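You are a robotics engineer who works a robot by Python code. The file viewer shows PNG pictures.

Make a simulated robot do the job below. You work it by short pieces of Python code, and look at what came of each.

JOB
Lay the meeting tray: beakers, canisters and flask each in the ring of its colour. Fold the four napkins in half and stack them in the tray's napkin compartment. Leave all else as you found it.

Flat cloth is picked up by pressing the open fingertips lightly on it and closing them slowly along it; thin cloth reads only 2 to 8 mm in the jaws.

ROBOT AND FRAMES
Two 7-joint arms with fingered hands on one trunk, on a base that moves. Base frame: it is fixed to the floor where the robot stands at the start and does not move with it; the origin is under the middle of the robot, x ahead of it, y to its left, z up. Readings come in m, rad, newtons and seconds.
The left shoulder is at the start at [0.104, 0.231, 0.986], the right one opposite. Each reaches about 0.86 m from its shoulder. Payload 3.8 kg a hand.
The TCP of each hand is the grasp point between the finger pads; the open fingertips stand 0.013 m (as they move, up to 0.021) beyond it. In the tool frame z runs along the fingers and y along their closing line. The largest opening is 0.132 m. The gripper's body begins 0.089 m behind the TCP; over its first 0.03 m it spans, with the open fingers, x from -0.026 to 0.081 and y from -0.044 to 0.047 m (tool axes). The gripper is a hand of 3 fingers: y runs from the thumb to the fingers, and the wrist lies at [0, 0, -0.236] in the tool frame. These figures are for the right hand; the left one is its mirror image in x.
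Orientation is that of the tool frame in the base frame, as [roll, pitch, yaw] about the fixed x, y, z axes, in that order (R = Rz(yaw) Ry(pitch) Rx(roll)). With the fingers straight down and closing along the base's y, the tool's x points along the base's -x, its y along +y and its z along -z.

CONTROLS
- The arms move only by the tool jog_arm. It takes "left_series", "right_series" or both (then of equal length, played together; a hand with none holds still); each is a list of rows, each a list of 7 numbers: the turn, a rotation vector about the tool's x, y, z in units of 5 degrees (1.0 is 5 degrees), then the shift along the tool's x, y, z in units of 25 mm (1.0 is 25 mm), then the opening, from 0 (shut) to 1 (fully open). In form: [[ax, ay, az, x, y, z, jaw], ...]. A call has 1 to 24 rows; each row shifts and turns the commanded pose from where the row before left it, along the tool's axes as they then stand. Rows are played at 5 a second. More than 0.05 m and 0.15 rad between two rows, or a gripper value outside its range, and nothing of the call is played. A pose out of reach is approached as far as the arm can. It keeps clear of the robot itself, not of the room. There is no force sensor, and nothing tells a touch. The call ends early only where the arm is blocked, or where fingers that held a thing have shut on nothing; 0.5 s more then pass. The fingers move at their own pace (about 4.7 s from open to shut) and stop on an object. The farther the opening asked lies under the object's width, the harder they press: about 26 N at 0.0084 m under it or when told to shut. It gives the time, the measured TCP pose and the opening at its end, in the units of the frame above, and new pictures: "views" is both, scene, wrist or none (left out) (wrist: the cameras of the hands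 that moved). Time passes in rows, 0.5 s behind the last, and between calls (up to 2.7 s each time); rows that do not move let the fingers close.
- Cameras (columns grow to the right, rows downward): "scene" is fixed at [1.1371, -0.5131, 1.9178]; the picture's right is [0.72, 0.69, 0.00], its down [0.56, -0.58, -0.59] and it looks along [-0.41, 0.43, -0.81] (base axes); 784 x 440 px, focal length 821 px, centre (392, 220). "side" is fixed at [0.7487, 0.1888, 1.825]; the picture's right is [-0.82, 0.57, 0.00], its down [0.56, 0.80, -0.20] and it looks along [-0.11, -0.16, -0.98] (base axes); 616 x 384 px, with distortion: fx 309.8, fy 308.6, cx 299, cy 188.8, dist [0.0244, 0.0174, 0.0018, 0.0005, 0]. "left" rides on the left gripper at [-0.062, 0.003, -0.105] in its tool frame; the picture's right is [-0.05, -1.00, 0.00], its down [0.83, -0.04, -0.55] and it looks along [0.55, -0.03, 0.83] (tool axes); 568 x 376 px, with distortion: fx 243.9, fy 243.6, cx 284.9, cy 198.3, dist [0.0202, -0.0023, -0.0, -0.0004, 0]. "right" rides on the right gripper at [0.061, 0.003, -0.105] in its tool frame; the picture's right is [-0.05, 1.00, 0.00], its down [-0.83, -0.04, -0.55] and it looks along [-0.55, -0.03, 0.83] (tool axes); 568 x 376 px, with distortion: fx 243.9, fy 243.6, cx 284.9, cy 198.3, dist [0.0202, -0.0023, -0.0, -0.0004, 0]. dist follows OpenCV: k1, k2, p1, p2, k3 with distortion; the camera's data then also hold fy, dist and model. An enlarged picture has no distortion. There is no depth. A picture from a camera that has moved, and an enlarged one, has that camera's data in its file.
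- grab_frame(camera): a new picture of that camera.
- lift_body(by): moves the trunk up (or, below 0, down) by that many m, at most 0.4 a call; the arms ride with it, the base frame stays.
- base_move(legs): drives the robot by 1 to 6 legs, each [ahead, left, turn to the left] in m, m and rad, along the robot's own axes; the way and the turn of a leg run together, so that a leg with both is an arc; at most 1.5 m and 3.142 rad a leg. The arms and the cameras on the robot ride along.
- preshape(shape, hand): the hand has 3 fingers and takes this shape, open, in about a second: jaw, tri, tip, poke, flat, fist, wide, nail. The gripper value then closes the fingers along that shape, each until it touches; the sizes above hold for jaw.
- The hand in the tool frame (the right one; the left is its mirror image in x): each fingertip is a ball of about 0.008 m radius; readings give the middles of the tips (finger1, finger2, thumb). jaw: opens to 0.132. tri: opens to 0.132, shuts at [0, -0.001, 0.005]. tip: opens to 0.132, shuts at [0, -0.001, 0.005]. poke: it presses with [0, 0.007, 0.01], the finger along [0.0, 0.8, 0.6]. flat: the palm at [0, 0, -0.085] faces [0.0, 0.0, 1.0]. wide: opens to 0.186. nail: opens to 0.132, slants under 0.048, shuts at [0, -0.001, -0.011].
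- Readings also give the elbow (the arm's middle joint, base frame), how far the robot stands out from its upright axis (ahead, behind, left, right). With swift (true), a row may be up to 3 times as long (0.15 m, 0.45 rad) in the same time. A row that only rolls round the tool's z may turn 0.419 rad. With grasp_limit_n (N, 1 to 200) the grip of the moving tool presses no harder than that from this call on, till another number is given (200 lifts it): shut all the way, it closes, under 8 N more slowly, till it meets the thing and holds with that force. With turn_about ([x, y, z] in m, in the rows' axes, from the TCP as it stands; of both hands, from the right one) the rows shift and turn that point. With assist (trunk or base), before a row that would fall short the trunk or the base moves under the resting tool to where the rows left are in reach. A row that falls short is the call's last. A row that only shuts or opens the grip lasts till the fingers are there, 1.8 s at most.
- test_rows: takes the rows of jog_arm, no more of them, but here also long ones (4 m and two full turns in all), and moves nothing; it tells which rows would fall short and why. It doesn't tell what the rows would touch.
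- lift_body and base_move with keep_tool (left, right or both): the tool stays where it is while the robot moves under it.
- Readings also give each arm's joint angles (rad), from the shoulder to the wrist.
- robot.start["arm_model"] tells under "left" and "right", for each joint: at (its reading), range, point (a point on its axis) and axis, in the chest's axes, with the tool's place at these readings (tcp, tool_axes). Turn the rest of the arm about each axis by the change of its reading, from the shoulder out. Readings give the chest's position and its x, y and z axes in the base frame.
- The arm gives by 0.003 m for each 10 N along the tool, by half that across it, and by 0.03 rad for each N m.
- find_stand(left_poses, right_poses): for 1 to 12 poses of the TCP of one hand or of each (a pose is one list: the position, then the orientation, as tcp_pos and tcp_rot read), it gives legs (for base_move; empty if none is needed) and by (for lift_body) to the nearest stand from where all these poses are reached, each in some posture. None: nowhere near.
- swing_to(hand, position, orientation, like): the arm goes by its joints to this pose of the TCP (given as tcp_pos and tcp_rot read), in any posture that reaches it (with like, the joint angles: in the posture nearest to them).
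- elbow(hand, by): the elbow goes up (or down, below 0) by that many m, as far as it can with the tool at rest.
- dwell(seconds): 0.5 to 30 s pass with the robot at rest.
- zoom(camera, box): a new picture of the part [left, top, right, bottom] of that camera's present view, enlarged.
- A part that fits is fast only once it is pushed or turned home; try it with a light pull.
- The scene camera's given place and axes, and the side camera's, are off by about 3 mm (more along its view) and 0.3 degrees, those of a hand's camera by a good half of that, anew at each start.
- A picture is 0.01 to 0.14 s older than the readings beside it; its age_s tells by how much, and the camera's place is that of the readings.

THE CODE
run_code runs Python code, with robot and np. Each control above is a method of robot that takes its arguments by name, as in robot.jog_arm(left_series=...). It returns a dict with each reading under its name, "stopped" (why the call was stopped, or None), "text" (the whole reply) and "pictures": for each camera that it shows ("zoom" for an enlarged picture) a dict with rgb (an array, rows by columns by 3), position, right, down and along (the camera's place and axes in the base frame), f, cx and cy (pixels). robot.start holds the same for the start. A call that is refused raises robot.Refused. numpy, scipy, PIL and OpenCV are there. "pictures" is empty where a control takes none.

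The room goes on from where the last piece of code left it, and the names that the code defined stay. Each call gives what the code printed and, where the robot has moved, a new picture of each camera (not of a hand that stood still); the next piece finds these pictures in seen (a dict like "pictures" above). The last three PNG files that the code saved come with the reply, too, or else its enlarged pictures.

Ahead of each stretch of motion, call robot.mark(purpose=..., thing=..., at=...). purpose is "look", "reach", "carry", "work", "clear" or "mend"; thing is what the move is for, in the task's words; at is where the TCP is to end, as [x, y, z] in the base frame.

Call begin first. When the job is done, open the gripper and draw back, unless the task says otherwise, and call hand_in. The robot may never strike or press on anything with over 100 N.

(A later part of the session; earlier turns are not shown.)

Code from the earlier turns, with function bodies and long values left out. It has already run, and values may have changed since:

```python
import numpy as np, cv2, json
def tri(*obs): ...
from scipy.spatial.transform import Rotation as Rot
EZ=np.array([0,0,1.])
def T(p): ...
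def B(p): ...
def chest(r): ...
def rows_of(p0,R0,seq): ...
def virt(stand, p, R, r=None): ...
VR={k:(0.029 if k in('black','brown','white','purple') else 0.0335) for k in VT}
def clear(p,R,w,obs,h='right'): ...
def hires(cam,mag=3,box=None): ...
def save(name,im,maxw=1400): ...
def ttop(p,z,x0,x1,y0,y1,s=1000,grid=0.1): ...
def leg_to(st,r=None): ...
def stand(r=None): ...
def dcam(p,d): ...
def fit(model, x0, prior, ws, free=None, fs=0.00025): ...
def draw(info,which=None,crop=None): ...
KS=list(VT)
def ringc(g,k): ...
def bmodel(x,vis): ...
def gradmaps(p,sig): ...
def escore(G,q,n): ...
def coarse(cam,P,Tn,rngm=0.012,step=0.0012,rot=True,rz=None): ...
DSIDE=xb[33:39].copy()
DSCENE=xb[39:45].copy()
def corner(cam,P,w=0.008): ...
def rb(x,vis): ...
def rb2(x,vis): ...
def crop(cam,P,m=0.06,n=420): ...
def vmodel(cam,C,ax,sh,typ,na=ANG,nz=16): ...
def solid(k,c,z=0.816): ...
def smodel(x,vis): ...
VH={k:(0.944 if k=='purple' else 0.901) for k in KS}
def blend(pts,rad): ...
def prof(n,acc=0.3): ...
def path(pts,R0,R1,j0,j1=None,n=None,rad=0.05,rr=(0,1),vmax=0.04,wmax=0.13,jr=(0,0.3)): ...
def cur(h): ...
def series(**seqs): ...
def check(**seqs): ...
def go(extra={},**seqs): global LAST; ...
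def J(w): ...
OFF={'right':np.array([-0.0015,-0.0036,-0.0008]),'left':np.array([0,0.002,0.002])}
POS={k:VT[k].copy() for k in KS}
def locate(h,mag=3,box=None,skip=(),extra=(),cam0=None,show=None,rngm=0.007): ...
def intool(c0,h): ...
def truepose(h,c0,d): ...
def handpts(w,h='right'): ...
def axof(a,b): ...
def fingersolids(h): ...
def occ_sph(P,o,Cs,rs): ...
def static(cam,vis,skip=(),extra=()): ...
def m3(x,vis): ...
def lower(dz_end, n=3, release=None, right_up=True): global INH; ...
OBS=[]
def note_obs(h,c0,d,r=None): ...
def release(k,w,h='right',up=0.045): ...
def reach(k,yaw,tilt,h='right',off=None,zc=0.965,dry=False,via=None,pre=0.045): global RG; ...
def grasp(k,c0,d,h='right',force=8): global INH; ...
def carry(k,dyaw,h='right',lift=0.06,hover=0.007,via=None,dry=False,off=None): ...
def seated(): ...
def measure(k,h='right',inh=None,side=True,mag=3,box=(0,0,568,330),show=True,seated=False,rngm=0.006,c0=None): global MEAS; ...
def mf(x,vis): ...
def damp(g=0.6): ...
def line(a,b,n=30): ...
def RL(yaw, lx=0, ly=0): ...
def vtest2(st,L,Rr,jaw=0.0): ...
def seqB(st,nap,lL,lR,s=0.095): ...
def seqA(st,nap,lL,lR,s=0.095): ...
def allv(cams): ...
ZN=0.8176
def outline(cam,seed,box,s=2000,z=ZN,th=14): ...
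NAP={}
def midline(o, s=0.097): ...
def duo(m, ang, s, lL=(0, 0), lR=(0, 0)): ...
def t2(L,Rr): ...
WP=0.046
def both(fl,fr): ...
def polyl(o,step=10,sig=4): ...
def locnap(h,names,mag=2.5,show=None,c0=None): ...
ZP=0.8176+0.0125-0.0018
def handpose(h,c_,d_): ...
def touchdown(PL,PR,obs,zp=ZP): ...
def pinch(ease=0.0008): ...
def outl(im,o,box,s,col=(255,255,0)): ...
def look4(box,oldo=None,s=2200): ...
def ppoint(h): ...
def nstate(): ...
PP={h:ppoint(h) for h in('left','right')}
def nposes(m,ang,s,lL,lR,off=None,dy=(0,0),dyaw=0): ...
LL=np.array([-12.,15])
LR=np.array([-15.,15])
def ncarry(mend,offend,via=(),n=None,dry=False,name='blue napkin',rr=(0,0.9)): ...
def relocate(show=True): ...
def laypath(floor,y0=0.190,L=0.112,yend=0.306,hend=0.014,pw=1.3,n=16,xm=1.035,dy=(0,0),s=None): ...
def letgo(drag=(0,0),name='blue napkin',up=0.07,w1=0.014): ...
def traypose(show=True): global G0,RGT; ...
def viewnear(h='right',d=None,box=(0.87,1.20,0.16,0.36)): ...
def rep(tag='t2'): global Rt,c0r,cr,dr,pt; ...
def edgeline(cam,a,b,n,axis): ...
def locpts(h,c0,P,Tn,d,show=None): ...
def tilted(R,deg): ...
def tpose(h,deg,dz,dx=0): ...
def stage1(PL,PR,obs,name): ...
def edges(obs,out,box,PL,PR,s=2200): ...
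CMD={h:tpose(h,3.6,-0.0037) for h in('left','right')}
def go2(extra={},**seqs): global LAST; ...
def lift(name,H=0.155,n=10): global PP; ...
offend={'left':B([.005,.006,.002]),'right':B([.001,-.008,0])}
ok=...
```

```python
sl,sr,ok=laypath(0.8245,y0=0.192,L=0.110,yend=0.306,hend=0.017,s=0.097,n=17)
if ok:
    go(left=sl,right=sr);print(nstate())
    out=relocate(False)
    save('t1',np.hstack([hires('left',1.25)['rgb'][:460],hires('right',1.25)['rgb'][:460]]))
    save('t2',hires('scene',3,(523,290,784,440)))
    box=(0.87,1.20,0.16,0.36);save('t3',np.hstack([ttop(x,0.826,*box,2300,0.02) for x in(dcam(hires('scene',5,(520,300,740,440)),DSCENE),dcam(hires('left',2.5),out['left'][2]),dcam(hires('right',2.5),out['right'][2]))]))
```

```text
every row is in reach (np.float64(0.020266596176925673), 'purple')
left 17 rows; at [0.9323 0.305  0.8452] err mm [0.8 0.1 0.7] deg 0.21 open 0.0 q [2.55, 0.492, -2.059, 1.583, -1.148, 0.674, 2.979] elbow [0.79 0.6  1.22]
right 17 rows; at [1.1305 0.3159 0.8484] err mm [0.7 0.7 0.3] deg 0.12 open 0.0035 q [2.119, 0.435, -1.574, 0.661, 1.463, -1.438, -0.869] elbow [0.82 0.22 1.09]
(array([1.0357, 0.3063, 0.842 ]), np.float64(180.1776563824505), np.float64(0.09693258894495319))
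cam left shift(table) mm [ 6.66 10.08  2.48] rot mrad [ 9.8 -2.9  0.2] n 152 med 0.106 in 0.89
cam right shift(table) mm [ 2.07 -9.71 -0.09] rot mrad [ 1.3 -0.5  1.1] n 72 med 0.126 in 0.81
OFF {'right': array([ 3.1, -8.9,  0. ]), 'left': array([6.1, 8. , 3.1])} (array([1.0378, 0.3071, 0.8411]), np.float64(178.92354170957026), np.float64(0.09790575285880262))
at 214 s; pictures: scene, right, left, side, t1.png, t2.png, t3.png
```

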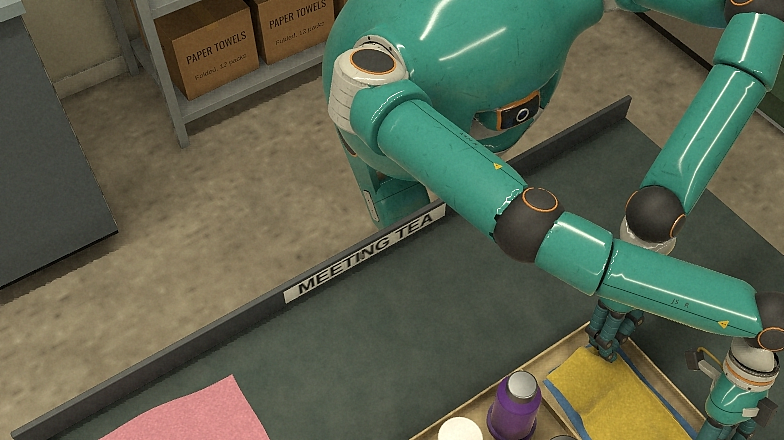

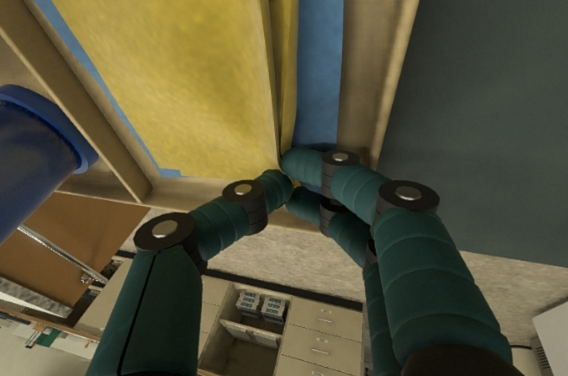

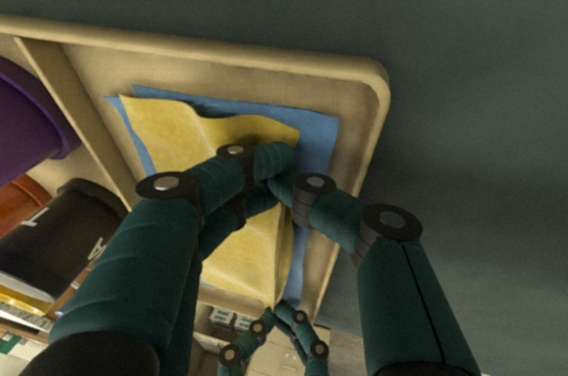

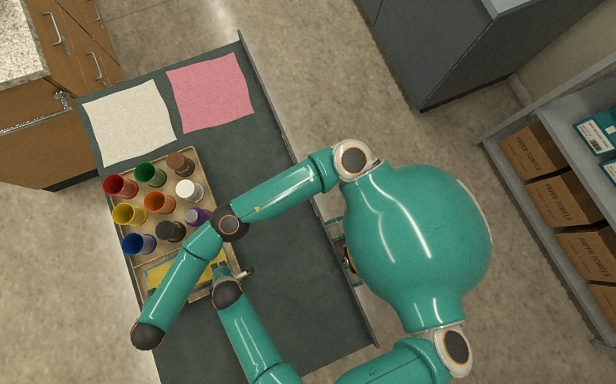

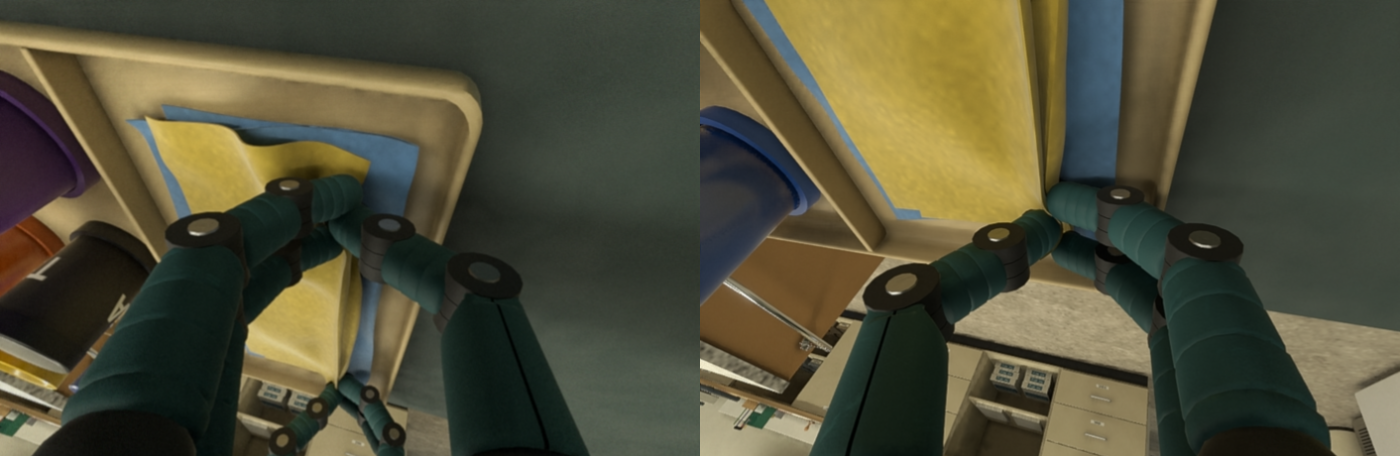

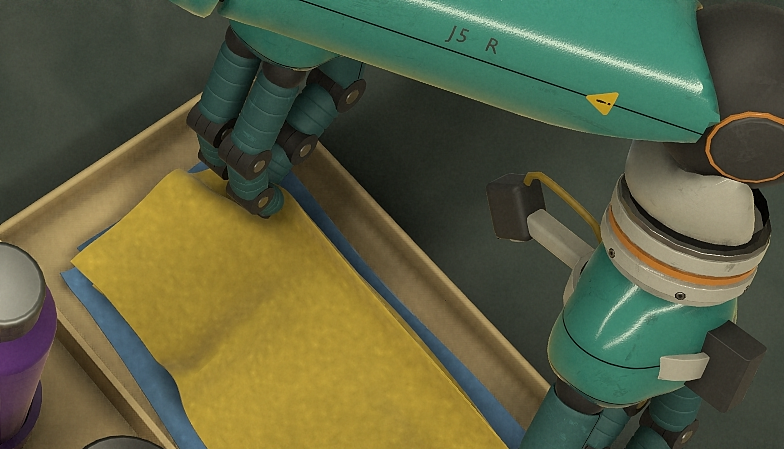

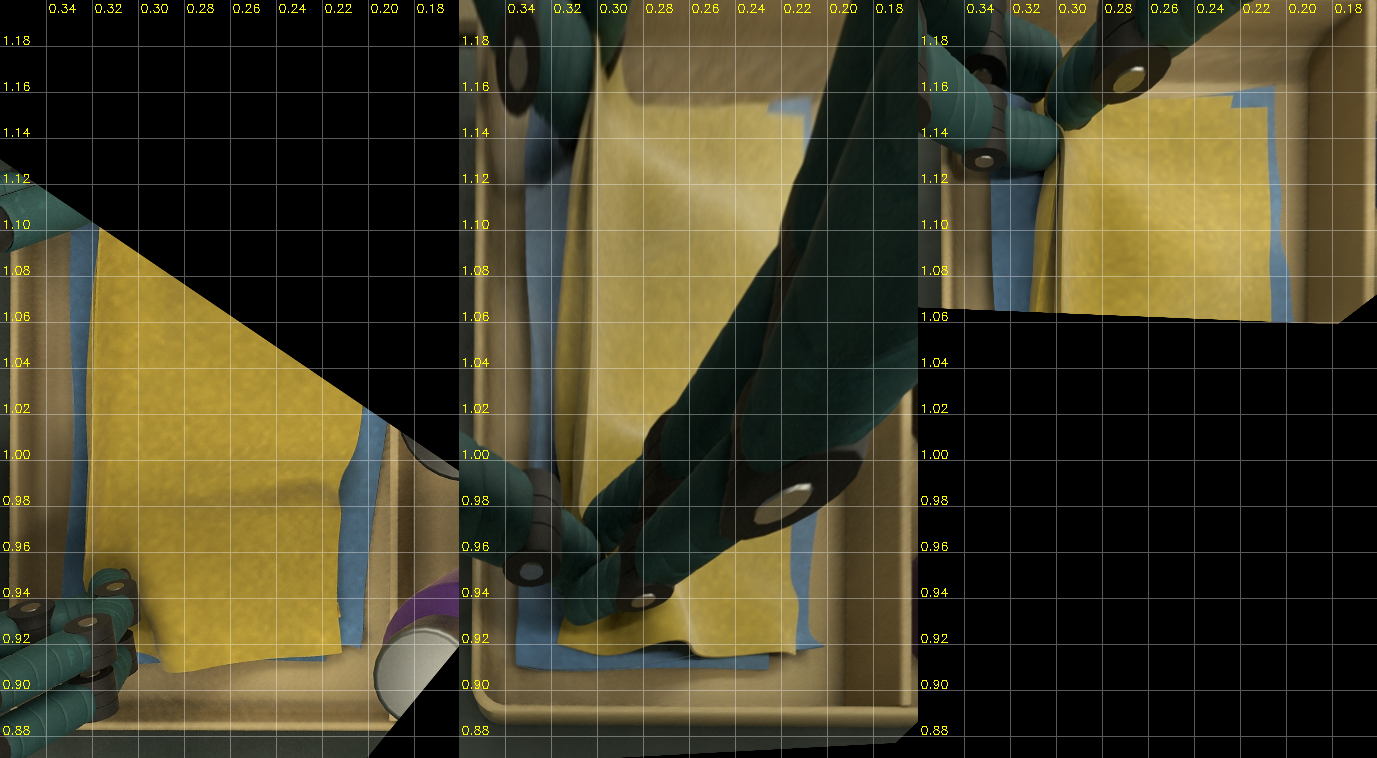

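```python
letgo((0,0),'yellow napkin')
out=relocate(False)
save('t1',np.hstack([hires('left',1.25)['rgb'][:460],hires('right',1.25)['rgb'][:460]]))
save('t2',hires('scene',3,(523,290,784,440)))
box=(0.87,1.20,0.16,0.36);save('t3',np.hstack([ttop(x,0.827,*box,2300,0.02) for x in(dcam(hires('scene',5,(520,300,740,440)),DSCENE),dcam(hires('left',2.5),out['left'][2]),dcam(hires('right',2.5),out['right'][2]))]))
```

```text
every row is in reach
left 6 rows; at [0.9307 0.3296 0.9155] err mm [-1.6 -0.4 -0.7] deg 0.41 open 0.0456 q [2.639, 0.63, -1.997, 1.639, -1.066, 0.799, 2.89] elbow [0.77 0.64 1.26]
right 6 rows; at [1.1314 0.3413 0.9201] err mm [0.8 0.4 0.7] deg 0.39 open 0.0448 q [2.227, 0.333, -1.518, 0.463, 1.47, -1.546, -0.974] elbow [0.81 0.26 1.12]
cam left shift(table) mm [6.23 9.03 1.37] rot mrad [ 8.2 -5.3  0.1] n 223 med 0.11 in 0.9
cam right shift(table) mm [-0.65 -7.45  1.28] rot mrad [-1.8  0.2  4.3] n 123 med 0.113 in 0.88
OFF {'right': array([ 0.4, -6.6,  1.4]), 'left': array([5.8, 6.8, 2.2])} (array([1.036 , 0.3327, 0.9123]), np.float64(180.17782256200854), np.float64(0.097895053590515))
at 216 s; pictures: scene, right, left, side, t1.png, t2.png, t3.png
```

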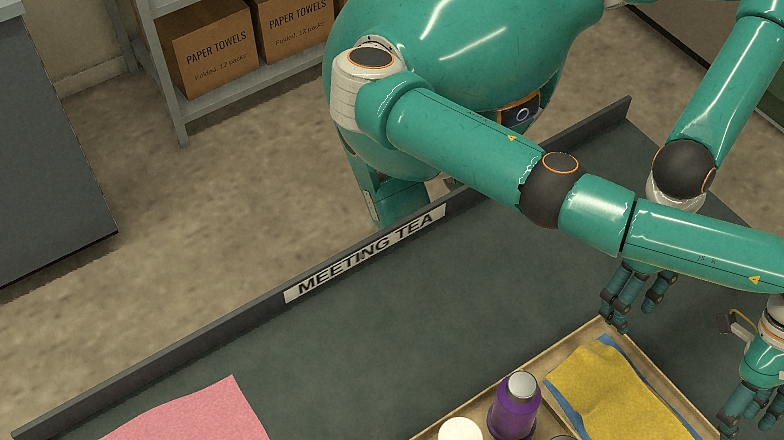

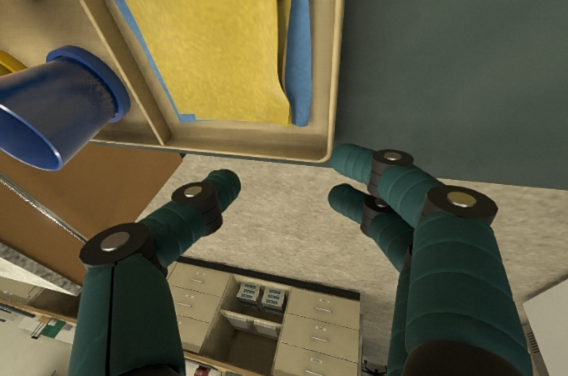

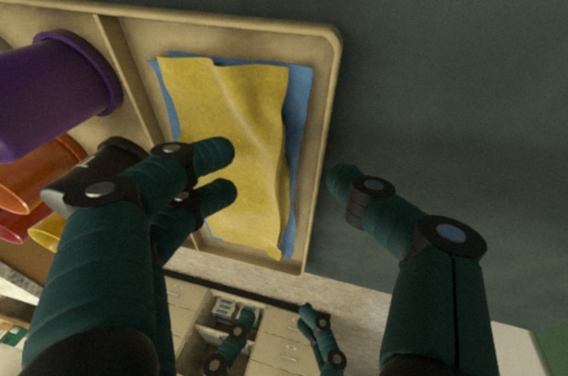

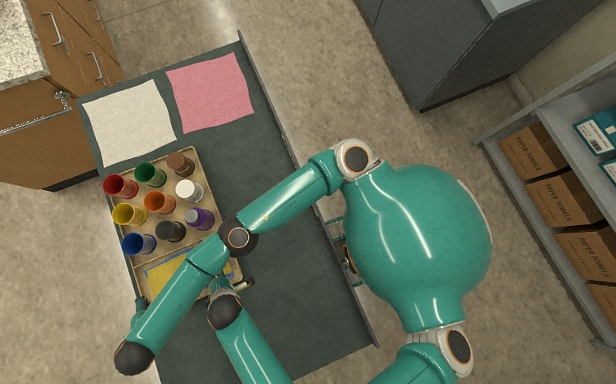

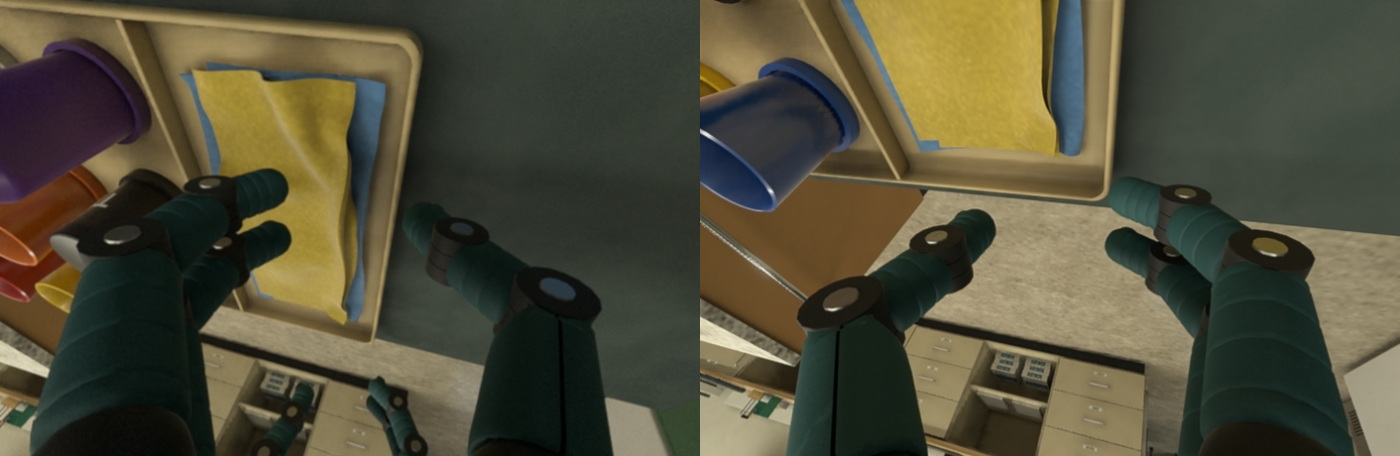

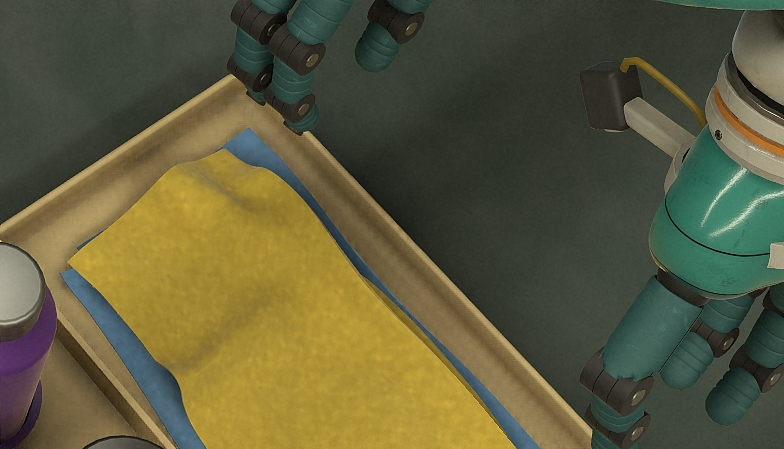

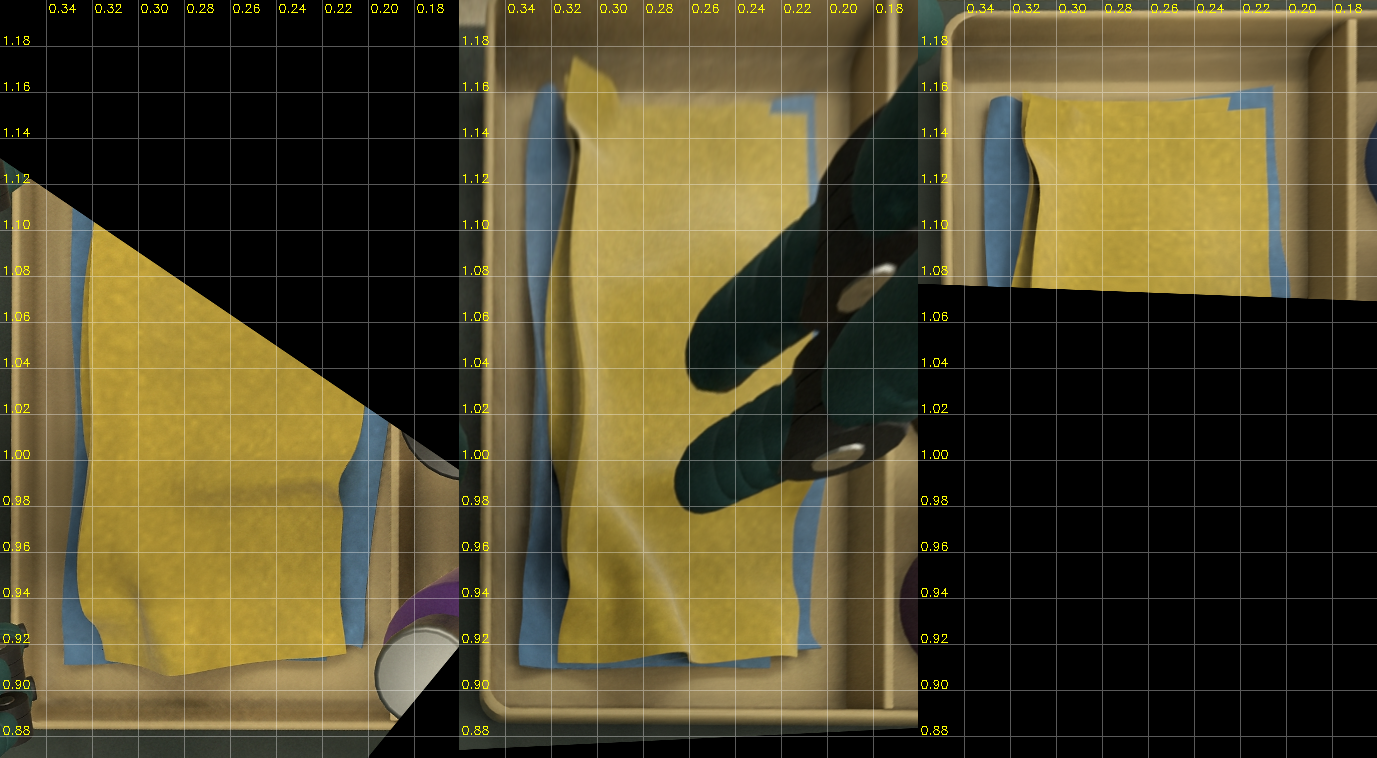

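```python
zl=dcam(hires('left',4,(140,30,330,280)),out['left'][2]);zr=dcam(hires('right',4,(150,0,340,150)),out['right'][2]);zs=dcam(hires('scene',6,(535,325,680,440)),DSCENE)
save('t1',zl);save('t2',zr);save('t3',zs);print(zl['rgb'].shape,zr['rgb'].shape,zs['rgb'].shape,T(zl['position']),T(zr['position']))
```

```text
(1004, 763, 3) (599, 763, 3) (689, 869, 3) [0.8542 0.3605 1.0041] [1.044  0.3617 1.0028]
at 216 s; pictures: t1.png, t2.png, t3.png
```

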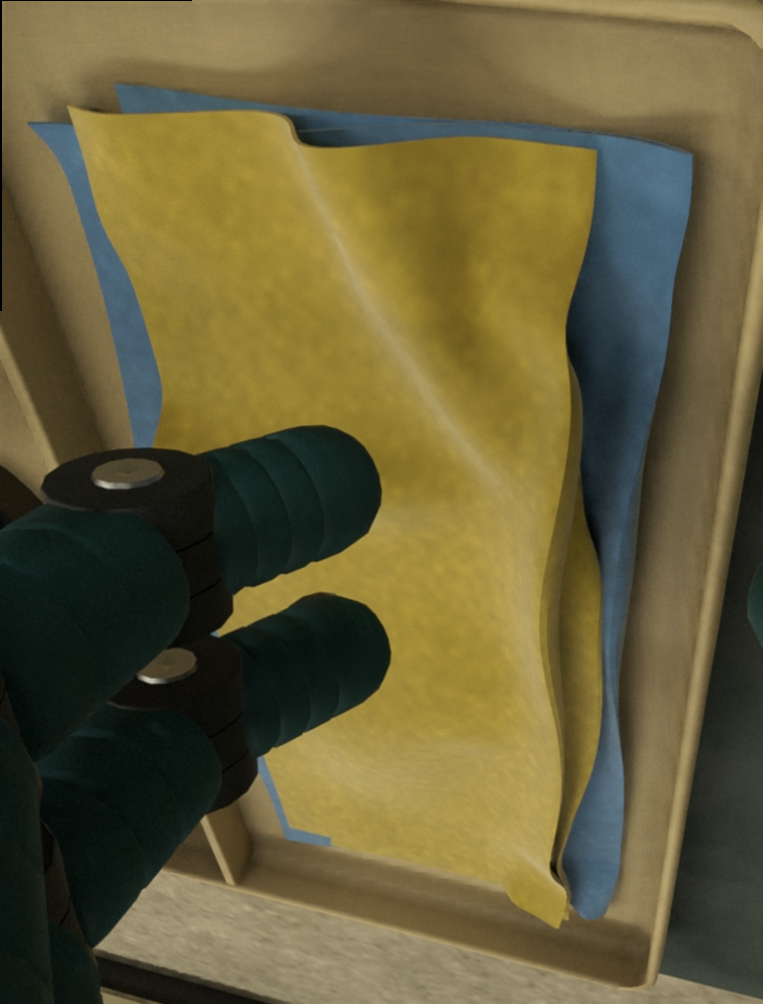

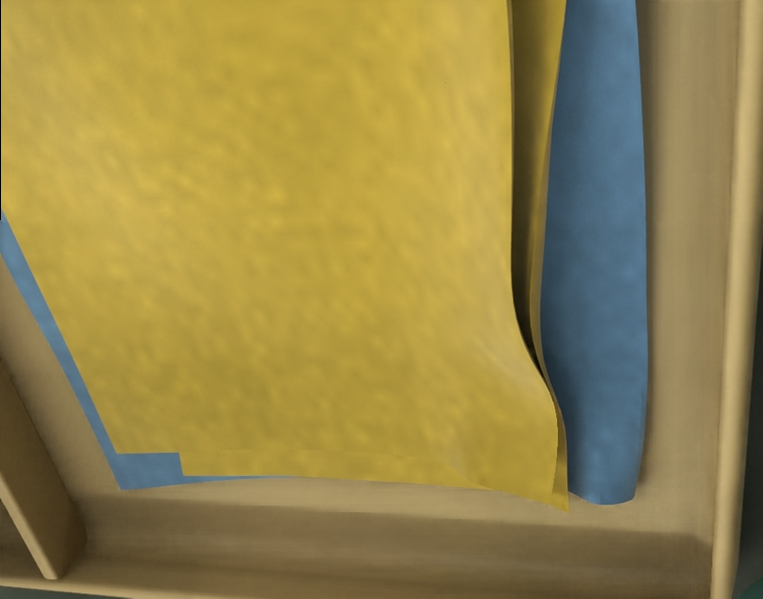

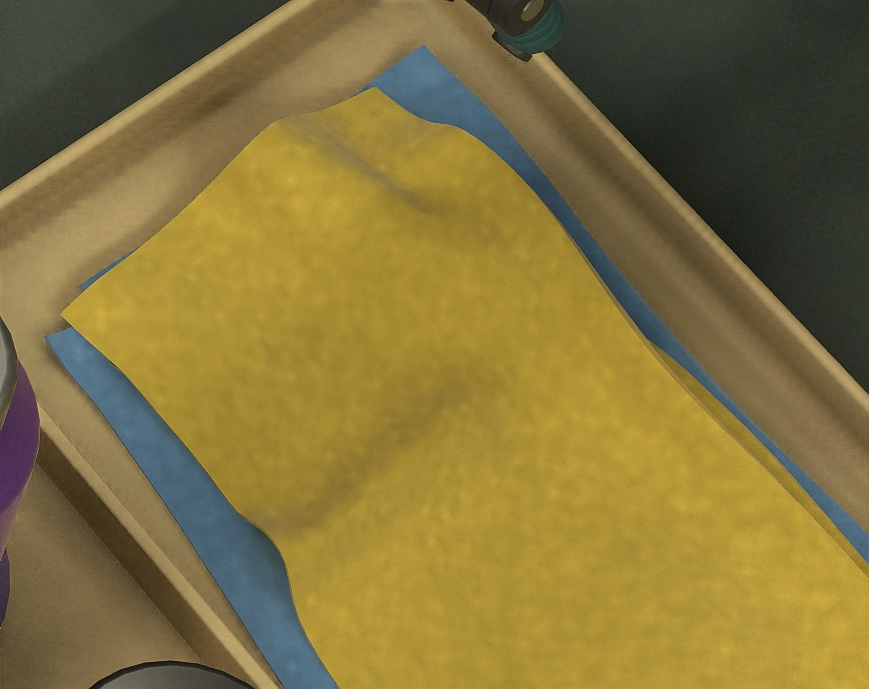

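```python
for n,o in dict(crest=((zl,292,125),(zs,275,122)),foldnear=((zl,597,151),(zs,374,88)),hemnear=((zl,69,106),(zs,62,315)),bluefoldnear=((zl,692,155),(zs,426,45)),bluehem=((zl,28,123),(zs,45,337)),foldfar=((zl,558,927),(zr,552,500)),hemfar=((zl,287,828),(zr,118,453)),lowfar=((zl,330,845),(zr,182,475)),bluefar=((zl,592,919),(zr,605,504))).items():
    X,e=tri(*o);print(n,T(X),e)
```

```text
crest [0.9096 0.2743 0.8486] [0.0038, 0.0038]
foldnear [0.9129 0.3162 0.8234] [0.0007, 0.0007]
hemnear [0.9158 0.2112 0.824 ] [0.0001, 0.0001]
bluefoldnear [0.9116 0.3336 0.8257] [0.0002, 0.0002]
bluehem [0.9187 0.2028 0.8269] [0.0001, 0.0001]
foldfar [1.1495 0.3149 0.8407] [0.0004, 0.0004]
hemfar [1.1549 0.2069 0.8247] [0.0006, 0.0006]
lowfar [1.159  0.223  0.8253] [0.0, 0.0]
bluefar [1.1556 0.3239 0.8314] [0.0002, 0.0002]
at 216 s; pictures: none, as the robot has not moved
```

```python
print(sorted(set(o['st'] for o in OBS)))
sN=dcam(hires('side',6,(70,40,265,180)),DSIDE)
NAP['pink'],im1=outline(sN,(0.77,-0.3),(0.61,0.925,-0.45,-0.14));NAP['white'],im2=outline(sN,(1.06,-0.3),(0.915,1.205,-0.45,-0.15))
PIN={}
for k in('pink','white'):
    o=NAP[k];print(k,np.array([o[np.argmax(o@np.array(d))] for d in((1,1),(1,-1),(-1,-1),(-1,1))]));PIN[k]=midline(o);print(PIN[k])
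box=(0.58,1.24,-0.48,-0.08);im=ttop(sN,ZN,*box,1500,0.05)
for k in PIN:
    outl(im,NAP[k],box,1500,(255,0,0))
    for x,y in PIN[k]: cv2.circle(im,(int((box[3]-y)*1500),int((box[1]-x)*1500)),4,(0,0,255),-1)
save('t1',im)
```

```text
[(0.3902, 0.1303, 0.37), (0.3943, -0.0826, -0.2), (0.3943, -0.0825, -0.2), (0.4099, 0.4164, -0.26)]
pink [[ 0.9055 -0.182 ]
 [ 0.887  -0.431 ]
 [ 0.6355 -0.41  ]
 [ 0.654  -0.1605]]
mid offsets mm [-1.5 -3.2 -4.7 -5.6 -6.4 -6.9 -6.9 -6.3 -5.1 -3.4 -1.8 -0.6] vc 4.2
[array([ 0.7742, -0.1947]), array([ 0.7587, -0.3881])]
white [[ 1.186  -0.1715]
 [ 1.1895 -0.421 ]
 [ 0.9365 -0.421 ]
 [ 0.9335 -0.1725]]
mid offsets mm [-1.5 -3.3 -4.7 -5.6 -6.4 -6.7 -6.7 -6.1 -4.8 -3.3 -1.5 -0.4] vc 4.1
[array([ 1.0565, -0.1955]), array([ 1.0577, -0.3895])]
at 216 s; pictures: t1.png
```

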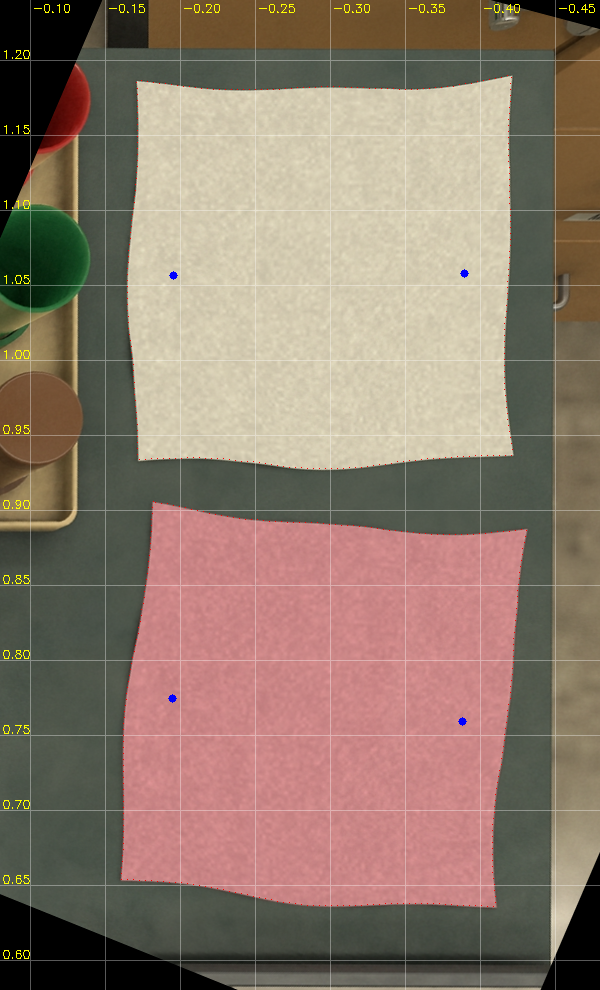

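```python
PIN['pink']=[np.array([0.776,-0.195]),np.array([0.761,-0.388])];PIN['white']=[np.array([1.0585,-0.1955]),np.array([1.060,-0.3895])]
print(stand(),VH,VR,{k:POS[k][:2] for k in KS})
def pinposes(k,z,lean=0):
    PL,PR=PIN[k];ang=np.degrees(np.arctan2(*(PL-PR)[::-1]));return (B([*PL,z]),RL(ang,lean)),(B([*PR,z]),RL(ang-180,lean))
def vseq(st,k,zs):
    L=[];Rr=[]
    for z,ln in zs:
        a,b=pinposes(k,z,ln);L.append(virt(st,*a)+(0.35,));Rr.append(virt(st,*b)+(0.35,))
    return L,Rr
def short(t): return t[:330]
for st in[(0.41,0.05,0),(0.41,0,0),(0.41,-0.05,0),(0.41,-0.1,0),(0.39,-0.05,0),(0.39,-0.1,0)]:
    L,Rr=vseq(st,'pink',[(0.92,0),(0.846,0),(0.825,0),(0.985,0)]);print(st,short(check(left=L,right=Rr)))
for st in[(0.41,-0.1,0),(0.41,-0.15,0),(0.41,-0.18,0),(0.41,-0.12,-6),(0.41,-0.15,-5),(0.42,-0.15,0)]:
    L,Rr=vseq(st,'white',[(0.96,-10),(0.90,0),(0.846,0),(0.825,0),(0.92,0),(1.05,-12)]);print(st,short(check(left=L,right=Rr)))
```

```text
(0.4099, 0.4164, -0.26) {'black': 0.901, 'green': 0.901, 'red': 0.901, 'brown': 0.901, 'white': 0.901, 'blue': 0.901, 'purple': 0.944, 'orange': 0.901, 'yellow': 0.901} {'black': 0.029, 'green': 0.0335, 'red': 0.0335, 'brown': 0.029, 'white': 0.029, 'blue': 0.0335, 'purple': 0.029, 'orange': 0.0335, 'yellow': 0.0335} {'black': array([1.0357, 0.1283]), 'green': array([ 1.0351, -0.0643]), 'red': array([ 1.1314, -0.0647]), 'brown': array([ 0.9387, -0.064 ]), 'white': array([0.9391, 0.0324]), 'blue': array([1.1321, 0.128 ]), 'purple': array([0.9394, 0.1287]), 'orange': array([1.0354, 0.032 ]), 'yellow': array([1.1317, 0.0317])}
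(0.41, 0.05, 0) every row is in reach
(0.41, 0, 0) every row is in reach
(0.41, -0.05, 0) every row is in reach
(0.41, -0.1, 0) every row is in reach
(0.39, -0.05, 0) every row is in reach
(0.39, -0.1, 0) every row is in reach
(0.41, -0.1, 0) left hand would fall short: row 2, 3, 4, 5, 6 (row 2: the arm is stretched; short by 0.056 m and 0.157 rad; no clear posture reaches the last pose from here; it does with the base 0.0 m ahead and -0.2 to the left; with assist the robot looks for a place from which the rows are in reach)
(0.41, -0.15, 0) left hand would fall short: row 2, 3, 5 (row 2: the arm is stretched; short by 0.009 m and 0.017 rad; no clear posture reaches the last pose from here; it does with the base 0.0 m ahead and -0.1 to the left; with assist the robot looks for a place from which the rows are in reach)
(0.41, -0.18, 0) every row is in reach
(0.41, -0.12, -6) every row is in reach
(0.41, -0.15, -5) every row is in reach
(0.42, -0.15, 0) every row is in reach
at 216 s; pictures: scene, side
```

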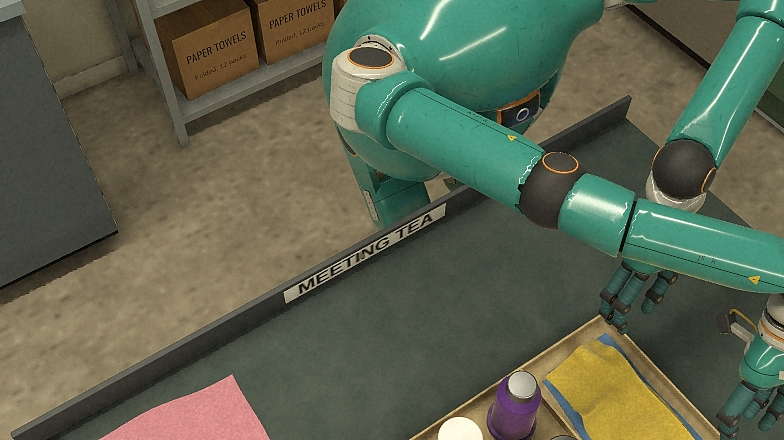

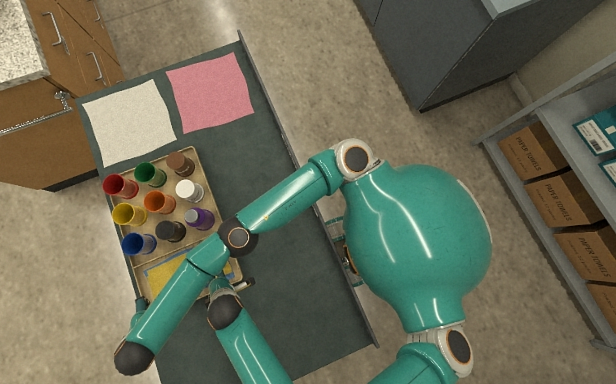

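```python
def fullB(st,k,lL,lR,pre=True,st2=None,via=((0.79,0.0,0.985),(0.83,0.22,0.98),(0.93,0.27,0.975))):
    L,Rr=vseq(st,k,[(0.92,0),(0.825,0),(0.985,0)]);st2=st2 or st
    n=len(via)+1
    for i,m in enumerate(list(via)+[(1.035,0.208,0.975)]):
        u=(i+1)/n;ua=min(1,(i+1)/(n-1));a,b=duo(m,87*(1-ua),0.097,np.array(lL)*u,np.array(lR)*u);L.append(virt(st2,*a)+(0,));Rr.append(virt(st2,*b)+(0,))
    for m in((1.035,0.25,0.92),(1.035,0.312,0.853),(1.035,0.335,0.92)):
        a,b=duo(m,0,0.097,lL,lR);L.append(virt(st2,*a)+(0,));Rr.append(virt(st2,*b)+(0,))
    # lead-in from the present pose
    a,b=duo((0.95,0.33,0.95),135,0.1);L=[a+(0.35,)]+L;Rr=[b+(0.35,)]+Rr
    return check(left=L,right=Rr)
for st in[(0.41,0.08,0),(0.41,0.10,0),(0.41,0.12,0),(0.41,0.14,0),(0.41,0.17,0)]:
    for lR in((-20,8),(-22,15)):
        print(st,lR,fullB(st,'pink',(-15,15),lR)[:420])
for y2 in(0.18,0.22,0.26): print(y2,fullB((0.41,0.03,0),'pink',(-15,15),(-12,15),st2=(0.41,y2,0))[:420])
```

```text
(0.41, 0.08, 0) (-20, 8) right hand would fall short: row 11 (row 11: the arm is stretched; short by 0.03 m and 0.0 rad; no clear posture reaches the last pose from here; it does with the base 0.141 m ahead and 0.141 to the left; it does with the tool turned by [0.122, -0.209, 0.087] rad about the base axes; with assist the robot looks for a place from which the rows are in reach)
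(0.41, 0.08, 0) (-22, 15) right hand would fall short: row 10, 11 (row 10: joint 2 at its end (1 is at the shoulder); short by 0.012 m and 0.0 rad; no clear posture reaches the last pose from here; it does with the base 0.071 m ahead and 0.071 to the left; it does with the tool turned by [0.489, -0.087, 0.192] rad about the base axes; with assist the robot looks for a place from which the rows are in reach)
(0.41, 0.1, 0) (-20, 8) every row is in reach
(0.41, 0.1, 0) (-22, 15) right hand would fall short: row 11 (row 11: joint 2 at its end (1 is at the shoulder); short by 0.036 m and 0.0 rad; no clear posture reaches the last pose from here; it does with the base 0.071 m ahead and 0.071 to the left; it does with the tool turned by [0.122, -0.209, 0.105] rad about the base axes; with assist the robot looks for a place from which the rows are in reach)
(0.41, 0.12, 0) (-20, 8) left hand would fall short: row 4 (row 4: joint 2 at its end (1 is at the shoulder); short by 0.02 m and 0.0 rad; another posture of the arm reaches the last pose; with assist the robot looks for a place from which the rows are in reach)
(0.41, 0.12, 0) (-22, 15) left hand would fall short: row 4 (row 4: joint 2 at its end (1 is at the shoulder); short by 0.02 m and 0.0 rad; another posture of the arm reaches the last pose; with assist the robot looks for a place from which the rows are in reach)
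(0.41, 0.14, 0) (-20, 8) left hand would fall short: row 2, 3, 4 (row 2: joint 2 at its end (1 is at the shoulder); short by 0.018 m and 0.035 rad; another posture of the arm reaches the last pose; with assist the robot looks for a place from which the rows are in reach)
(0.41, 0.14, 0) (-22, 15) left hand would fall short: row 2, 3, 4 (row 2: joint 2 at its end (1 is at the shoulder); short by 0.018 m and 0.035 rad; another posture of the arm reaches the last pose; with assist the robot looks for a place from which the rows are in reach)
(0.41, 0.17, 0) (-20, 8) left hand would fall short: row 2, 3, 4, 5 (row 2: joint 2 at its end (1 is at the shoulder); short by 0.056 m and 0.122 rad; another posture of the arm reaches the last pose; with assist the robot looks for a place from which the rows are in reach); right hand would fall short: row 7 (row 7: joint 1, 7 at its end (1 is at the shoulder); short by 0.01 m and 0.052 rad; the last pose is in reach with the trunk moved by
(0.41, 0.17, 0) (-22, 15) left hand would fall short: row 2, 3, 4, 5 (row 2: joint 2 at its end (1 is at the shoulder); short by 0.056 m and 0.122 rad; another posture of the arm reaches the last pose; with assist the robot looks for a place from which the rows are in reach); right hand would fall short: row 7 (row 7: joint 1, 7 at its end (1 is at the shoulder); short by 0.019 m and 0.087 rad; another posture of the arm reaches the last pose
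0.18 every row is in reach
0.22 every row is in reach
0.26 left hand would fall short: row 8 (row 8: the arm is stretched; short by 0.007 m and 0.0 rad; another posture of the arm reaches the last pose; with assist the robot looks for a place from which the rows are in reach)
at 216 s; pictures: scene, side
```

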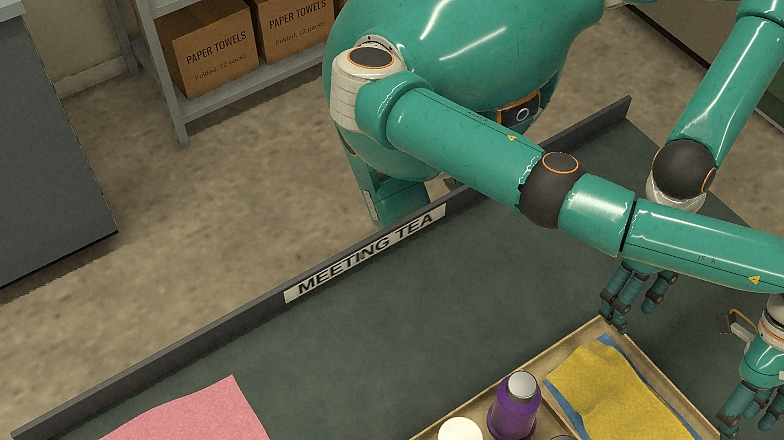

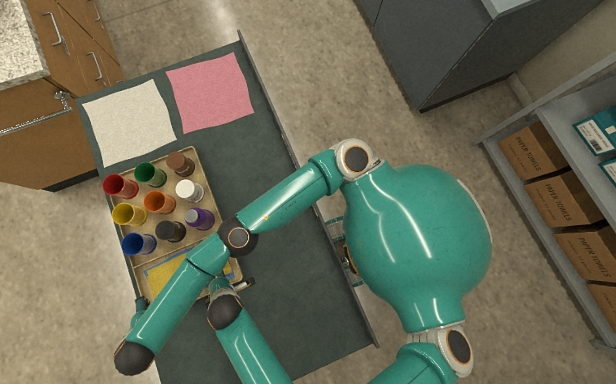

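```python
for lR in((-4,15),(0,15)):
    for y2 in(0.19,0.21,0.23): print(lR,y2,fullB((0.41,-0.03,0),'pink',(-15,15),lR,st2=(0.41,y2,0))[:200])
STP=(0.41,-0.03,0)
a,b=pinposes('pink',0.862);a=virt(STP,a[0]-B([.004,.005,.002]),a[1]);b=virt(STP,b[0]-B([.004,-.006,-.002]),b[1])
pl,Rl=cur('left');pr,Rr_=cur('right')
def mk(n):
    return (path([pl,B([0.88,0.36,0.935]),a[0]],Rl,a[1],J(WP),J(0.044),n=n,rad=0.08,rr=(0,0.9)),
            path([pr,B([1.0,0.30,0.975]),B([0.82,0.20,0.975]),b[0]],Rr_,b[1],J(WP),J(0.044),n=n,rad=0.1,rr=(0,0.9)))
sl,sr=mk(20)
r=np.array(rows_of(pl,Rl,sl)+rows_of(pr,Rr_,sr));print(np.linalg.norm(r[:,3:6],axis=1).max()*0.025,np.radians(np.linalg.norm(r[:,:3],axis=1).max()*5))
print(check(left=sl,right=sr),min((clear(pp+OFF[h],RR_,0.046,POS,h) for h,sq in(('left',sl),('right',sr)) for pp,RR_,jj in sq),key=lambda x:x[0]))
def hgap(sl,sr,w=0.046):
    out=[]
    for (p,R,_),(q,S,_) in zip(sl,sr):
        A=handpts(w,'left');Bq=handpts(w,'right');d=np.linalg.norm((p+A[:,:3]@R.T)[:,None]-(q+Bq[:,:3]@S.T)[None],axis=-1)-A[:,3:]-Bq[:,3][None];out.append(d.min())
    return np.round(out,3)
print(hgap(sl,sr),T(a[0]),T(b[0]))
```

```text
(-4, 15) 0.19 every row is in reach
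(-4, 15) 0.21 every row is in reach
(-4, 15) 0.23 every row is in reach
(0, 15) 0.19 right hand would fall short: row 11 (row 11: the arm is stretched; short by 0.003 m and 0.0 rad; no clear posture reaches the last pose from here; it does with the base 0.141 m ahead and 0.141 to the 
(0, 15) 0.21 every row is in reach
(0, 15) 0.23 every row is in reach
0.03325642929402397 0.14693850505213824
left hand would fall short: row 10, 11 (row 10: the arm would meet the other arm; short by 0.006 m and 0.07 rad; the last pose is in reach with the trunk moved by 0.05 m; with assist the robot looks for a place from which the rows are in reach) (np.float64(0.05578523629670617), 'purple')
[ 0.081  0.073  0.061  0.047  0.032  0.017  0.003 -0.008 -0.015 -0.025
 -0.027 -0.024 -0.016 -0.001  0.013  0.026  0.039  0.049  0.057  0.06 ] [0.7711 0.2448 0.86  ] [0.7553 0.0628 0.864 ]
at 216 s; pictures: scene, side
```

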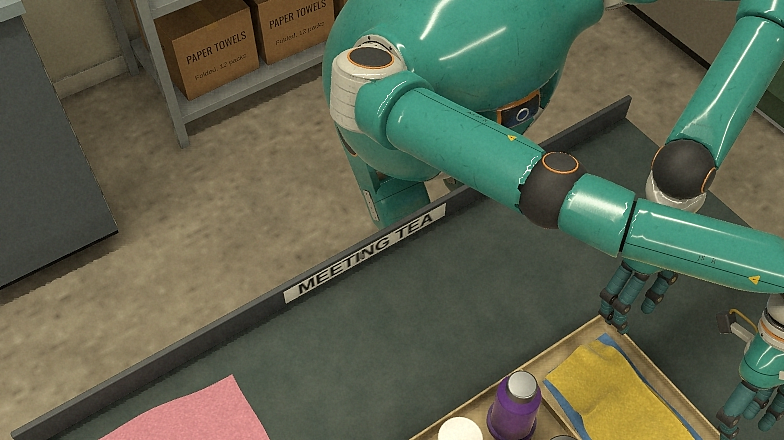

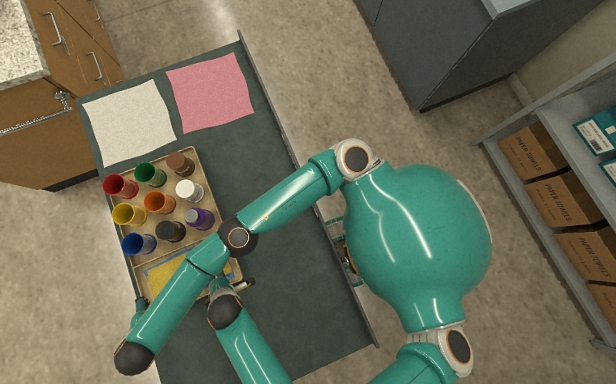

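```python
def pairpath(a,b,via,n,j0,j1,rr=(0,0.92),rad=0.1,acc=0.3):
    (pl,Rl),(pr,Rr_)=cur('left'),cur('right');m0=(pl+pr)/2;m1=(a[0]+b[0])/2;d0=T(pl-pr)/2;d1=T(a[0]-b[0])/2
    a0=np.arctan2(d0[1],d0[0]);da=(np.arctan2(d1[1],d1[0])-a0+np.pi)%(2*np.pi)-np.pi
    C=blend([m0]+[B(v) for v in via]+[m1],rad);L=np.r_[0,np.cumsum(np.linalg.norm(np.diff(C,axis=0),axis=1))];sl=[];sr=[]
    Qe=Rot.from_euler('z',da).as_matrix();El=Rot.from_matrix(Rl.T@Qe.T@a[1]).as_rotvec();Er=Rot.from_matrix(Rr_.T@Qe.T@b[1]).as_rotvec()
    for t in prof(n,acc):
        m=np.array([np.interp(t*L[-1],L,C[:,i]) for i in range(3)]);u=np.clip((t-rr[0])/(rr[1]-rr[0]),0,1);u=0.75*u+0.25*u*u*(3-2*u)
        s=np.hypot(*d0[:2])*(1-u)+np.hypot(*d1[:2])*u;d=B([s*np.cos(a0+da*u),s*np.sin(a0+da*u),d0[2]*(1-u)+d1[2]*u]);Q=Rot.from_euler('z',da*u).as_matrix();j=j0+(j1-j0)*min(1,t*3)
        sl.append((m+d,Q@Rl@Rot.from_rotvec(El*u).as_matrix(),j));sr.append((m-d,Q@Rr_@Rot.from_rotvec(Er*u).as_matrix(),j))
    r=np.array(rows_of(pl,Rl,sl)+rows_of(pr,Rr_,sr));ms=np.linalg.norm(r[:,3:6],axis=1).max()*0.025;mr=np.radians(np.linalg.norm(r[:,:3],axis=1).max()*5)
    t=check(left=sl,right=sr);cl=min((clear(pp+OFF[h],RR_,jj*0.132,POS,h) for h,sq in(('left',sl),('right',sr)) for pp,RR_,jj in sq),key=lambda x:x[0])
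    print(t[:400],cl,'steps',round(ms,3),round(mr,3),'gap',hgap(sl,sr,j1*0.132).min())
    return sl,sr,('every row' in t and cl[0]>0.012 and ms<0.049 and mr<0.149)
sl,sr,ok=pairpath(a,b,[[0.93,0.33,0.955],[0.80,0.24,0.94]],20,J(WP),J(0.044));print(ok,[T(s[0]).round(3) for s in sr])
```

```text
every row is in reach (np.float64(0.014068297302931425), 'purple') steps 0.036 0.13 gap 0.06
True [array([1.127, 0.339, 0.922]), array([1.118, 0.335, 0.925]), array([1.104, 0.328, 0.93 ]), array([1.084, 0.317, 0.935]), array([1.061, 0.303, 0.941]), array([1.035, 0.287, 0.946]), array([1.007, 0.268, 0.949]), array([0.978, 0.249, 0.951]), array([0.949, 0.228, 0.951]), array([0.92 , 0.207, 0.949]), array([0.891, 0.186, 0.945]), array([0.864, 0.166, 0.938]), array([0.838, 0.146, 0.929]), array([0.814, 0.128, 0.918]), array([0.793, 0.11 , 0.906]), array([0.776, 0.095, 0.893]), array([0.764, 0.083, 0.882]), array([0.759, 0.072, 0.873]), array([0.756, 0.066, 0.866]), array([0.755, 0.063, 0.864])]
at 216 s; pictures: scene, side
```

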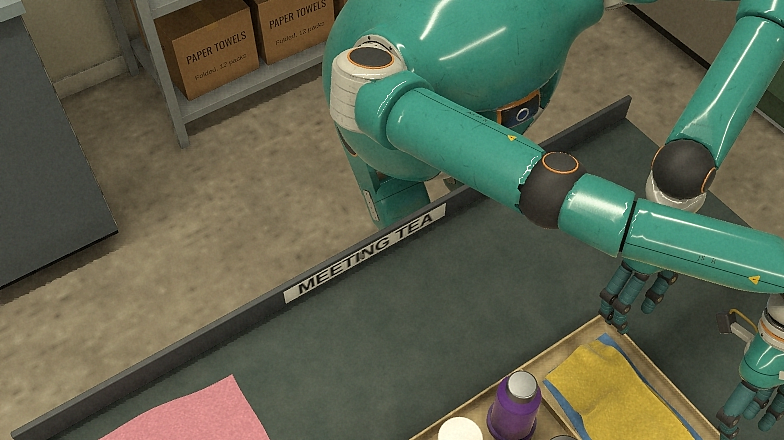

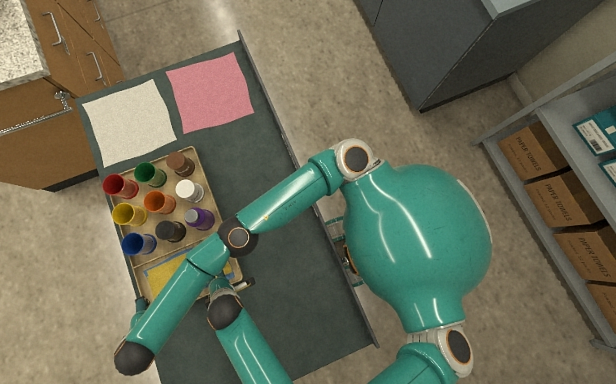

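```python
sl,sr,ok=pairpath(a,b,[[0.92,0.345,0.965],[0.79,0.26,0.95]],19,J(WP),J(0.044))
if ok:
    robot.mark(purpose='reach',thing='pink napkin',at=B([*PIN['pink'][1],ZP]).tolist())
    go(left=sl,right=sr)
    LAST=robot.base_move(legs=[leg_to(STP)]);print(LAST['stopped'],stand(),T(cur('left')[0]),T(cur('right')[0]))
    obs={}
    for h,o in(('left',[.004,.005,.002]),('right',[.004,-.006,-.002])):
        OFF[h]=B(o)
        c0,c,d=locnap(h,['pink','white'],show='loc_'+h);obs[h]=(c0,d);pt,Rt=handpose(h,c0,d);OFF[h]=pt-cur(h)[0];print(h,T(pt),T(OFF[h])*1000)
    box=(0.87,1.20,0.16,0.36);save('t3',np.hstack([ttop(x,0.827,*box,2300,0.02) for x in(dcam(hires('scene',5,(520,300,740,440)),DSCENE),dcam(hires('side',6,(130,225,250,325)),DSIDE))]))
```

```text
every row is in reach (np.float64(0.03322123215101039), 'purple') steps 0.039 0.137 gap 0.06
left 19 rows; at [0.7712 0.2446 0.8606] err mm [ 0.1 -0.2  0.6] deg 0.46 open 0.0441 q [2.508, 0.251, -1.695, 1.536, -1.11, 1.185, 1.595] elbow [0.78 0.53 1.2 ]
right 19 rows; at [0.7548 0.0635 0.8626] err mm [-0.5  0.7 -1.4] deg 0.44 open 0.0436 q [2.021, 1.986, -1.573, 2.382, 1.749, -1.36, 0.89] elbow [ 0.53 -0.13  1.16]
None (0.4081, -0.0191, -0.2) [ 0.7692 -0.1894  0.8608] [ 0.7533 -0.3702  0.8627]
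cam left shift mm [5.26 1.81 1.5 ] rot [  8.5 -12.8   0.8] n 137 med 0.087 in 0.98
left [ 0.7729 -0.1857  0.8618] [3.7136 3.7302 0.9651]
cam right shift mm [-0.67 -3.42 -2.79] rot [-5.1  3.6  2.7] n 60 med 0.152 in 0.9
right [ 0.753  -0.3752  0.8602] [-0.3666 -5.0214 -2.4518]
at 224 s; pictures: scene, right, left, side, loc_left.png, loc_right.png, t3.png
```

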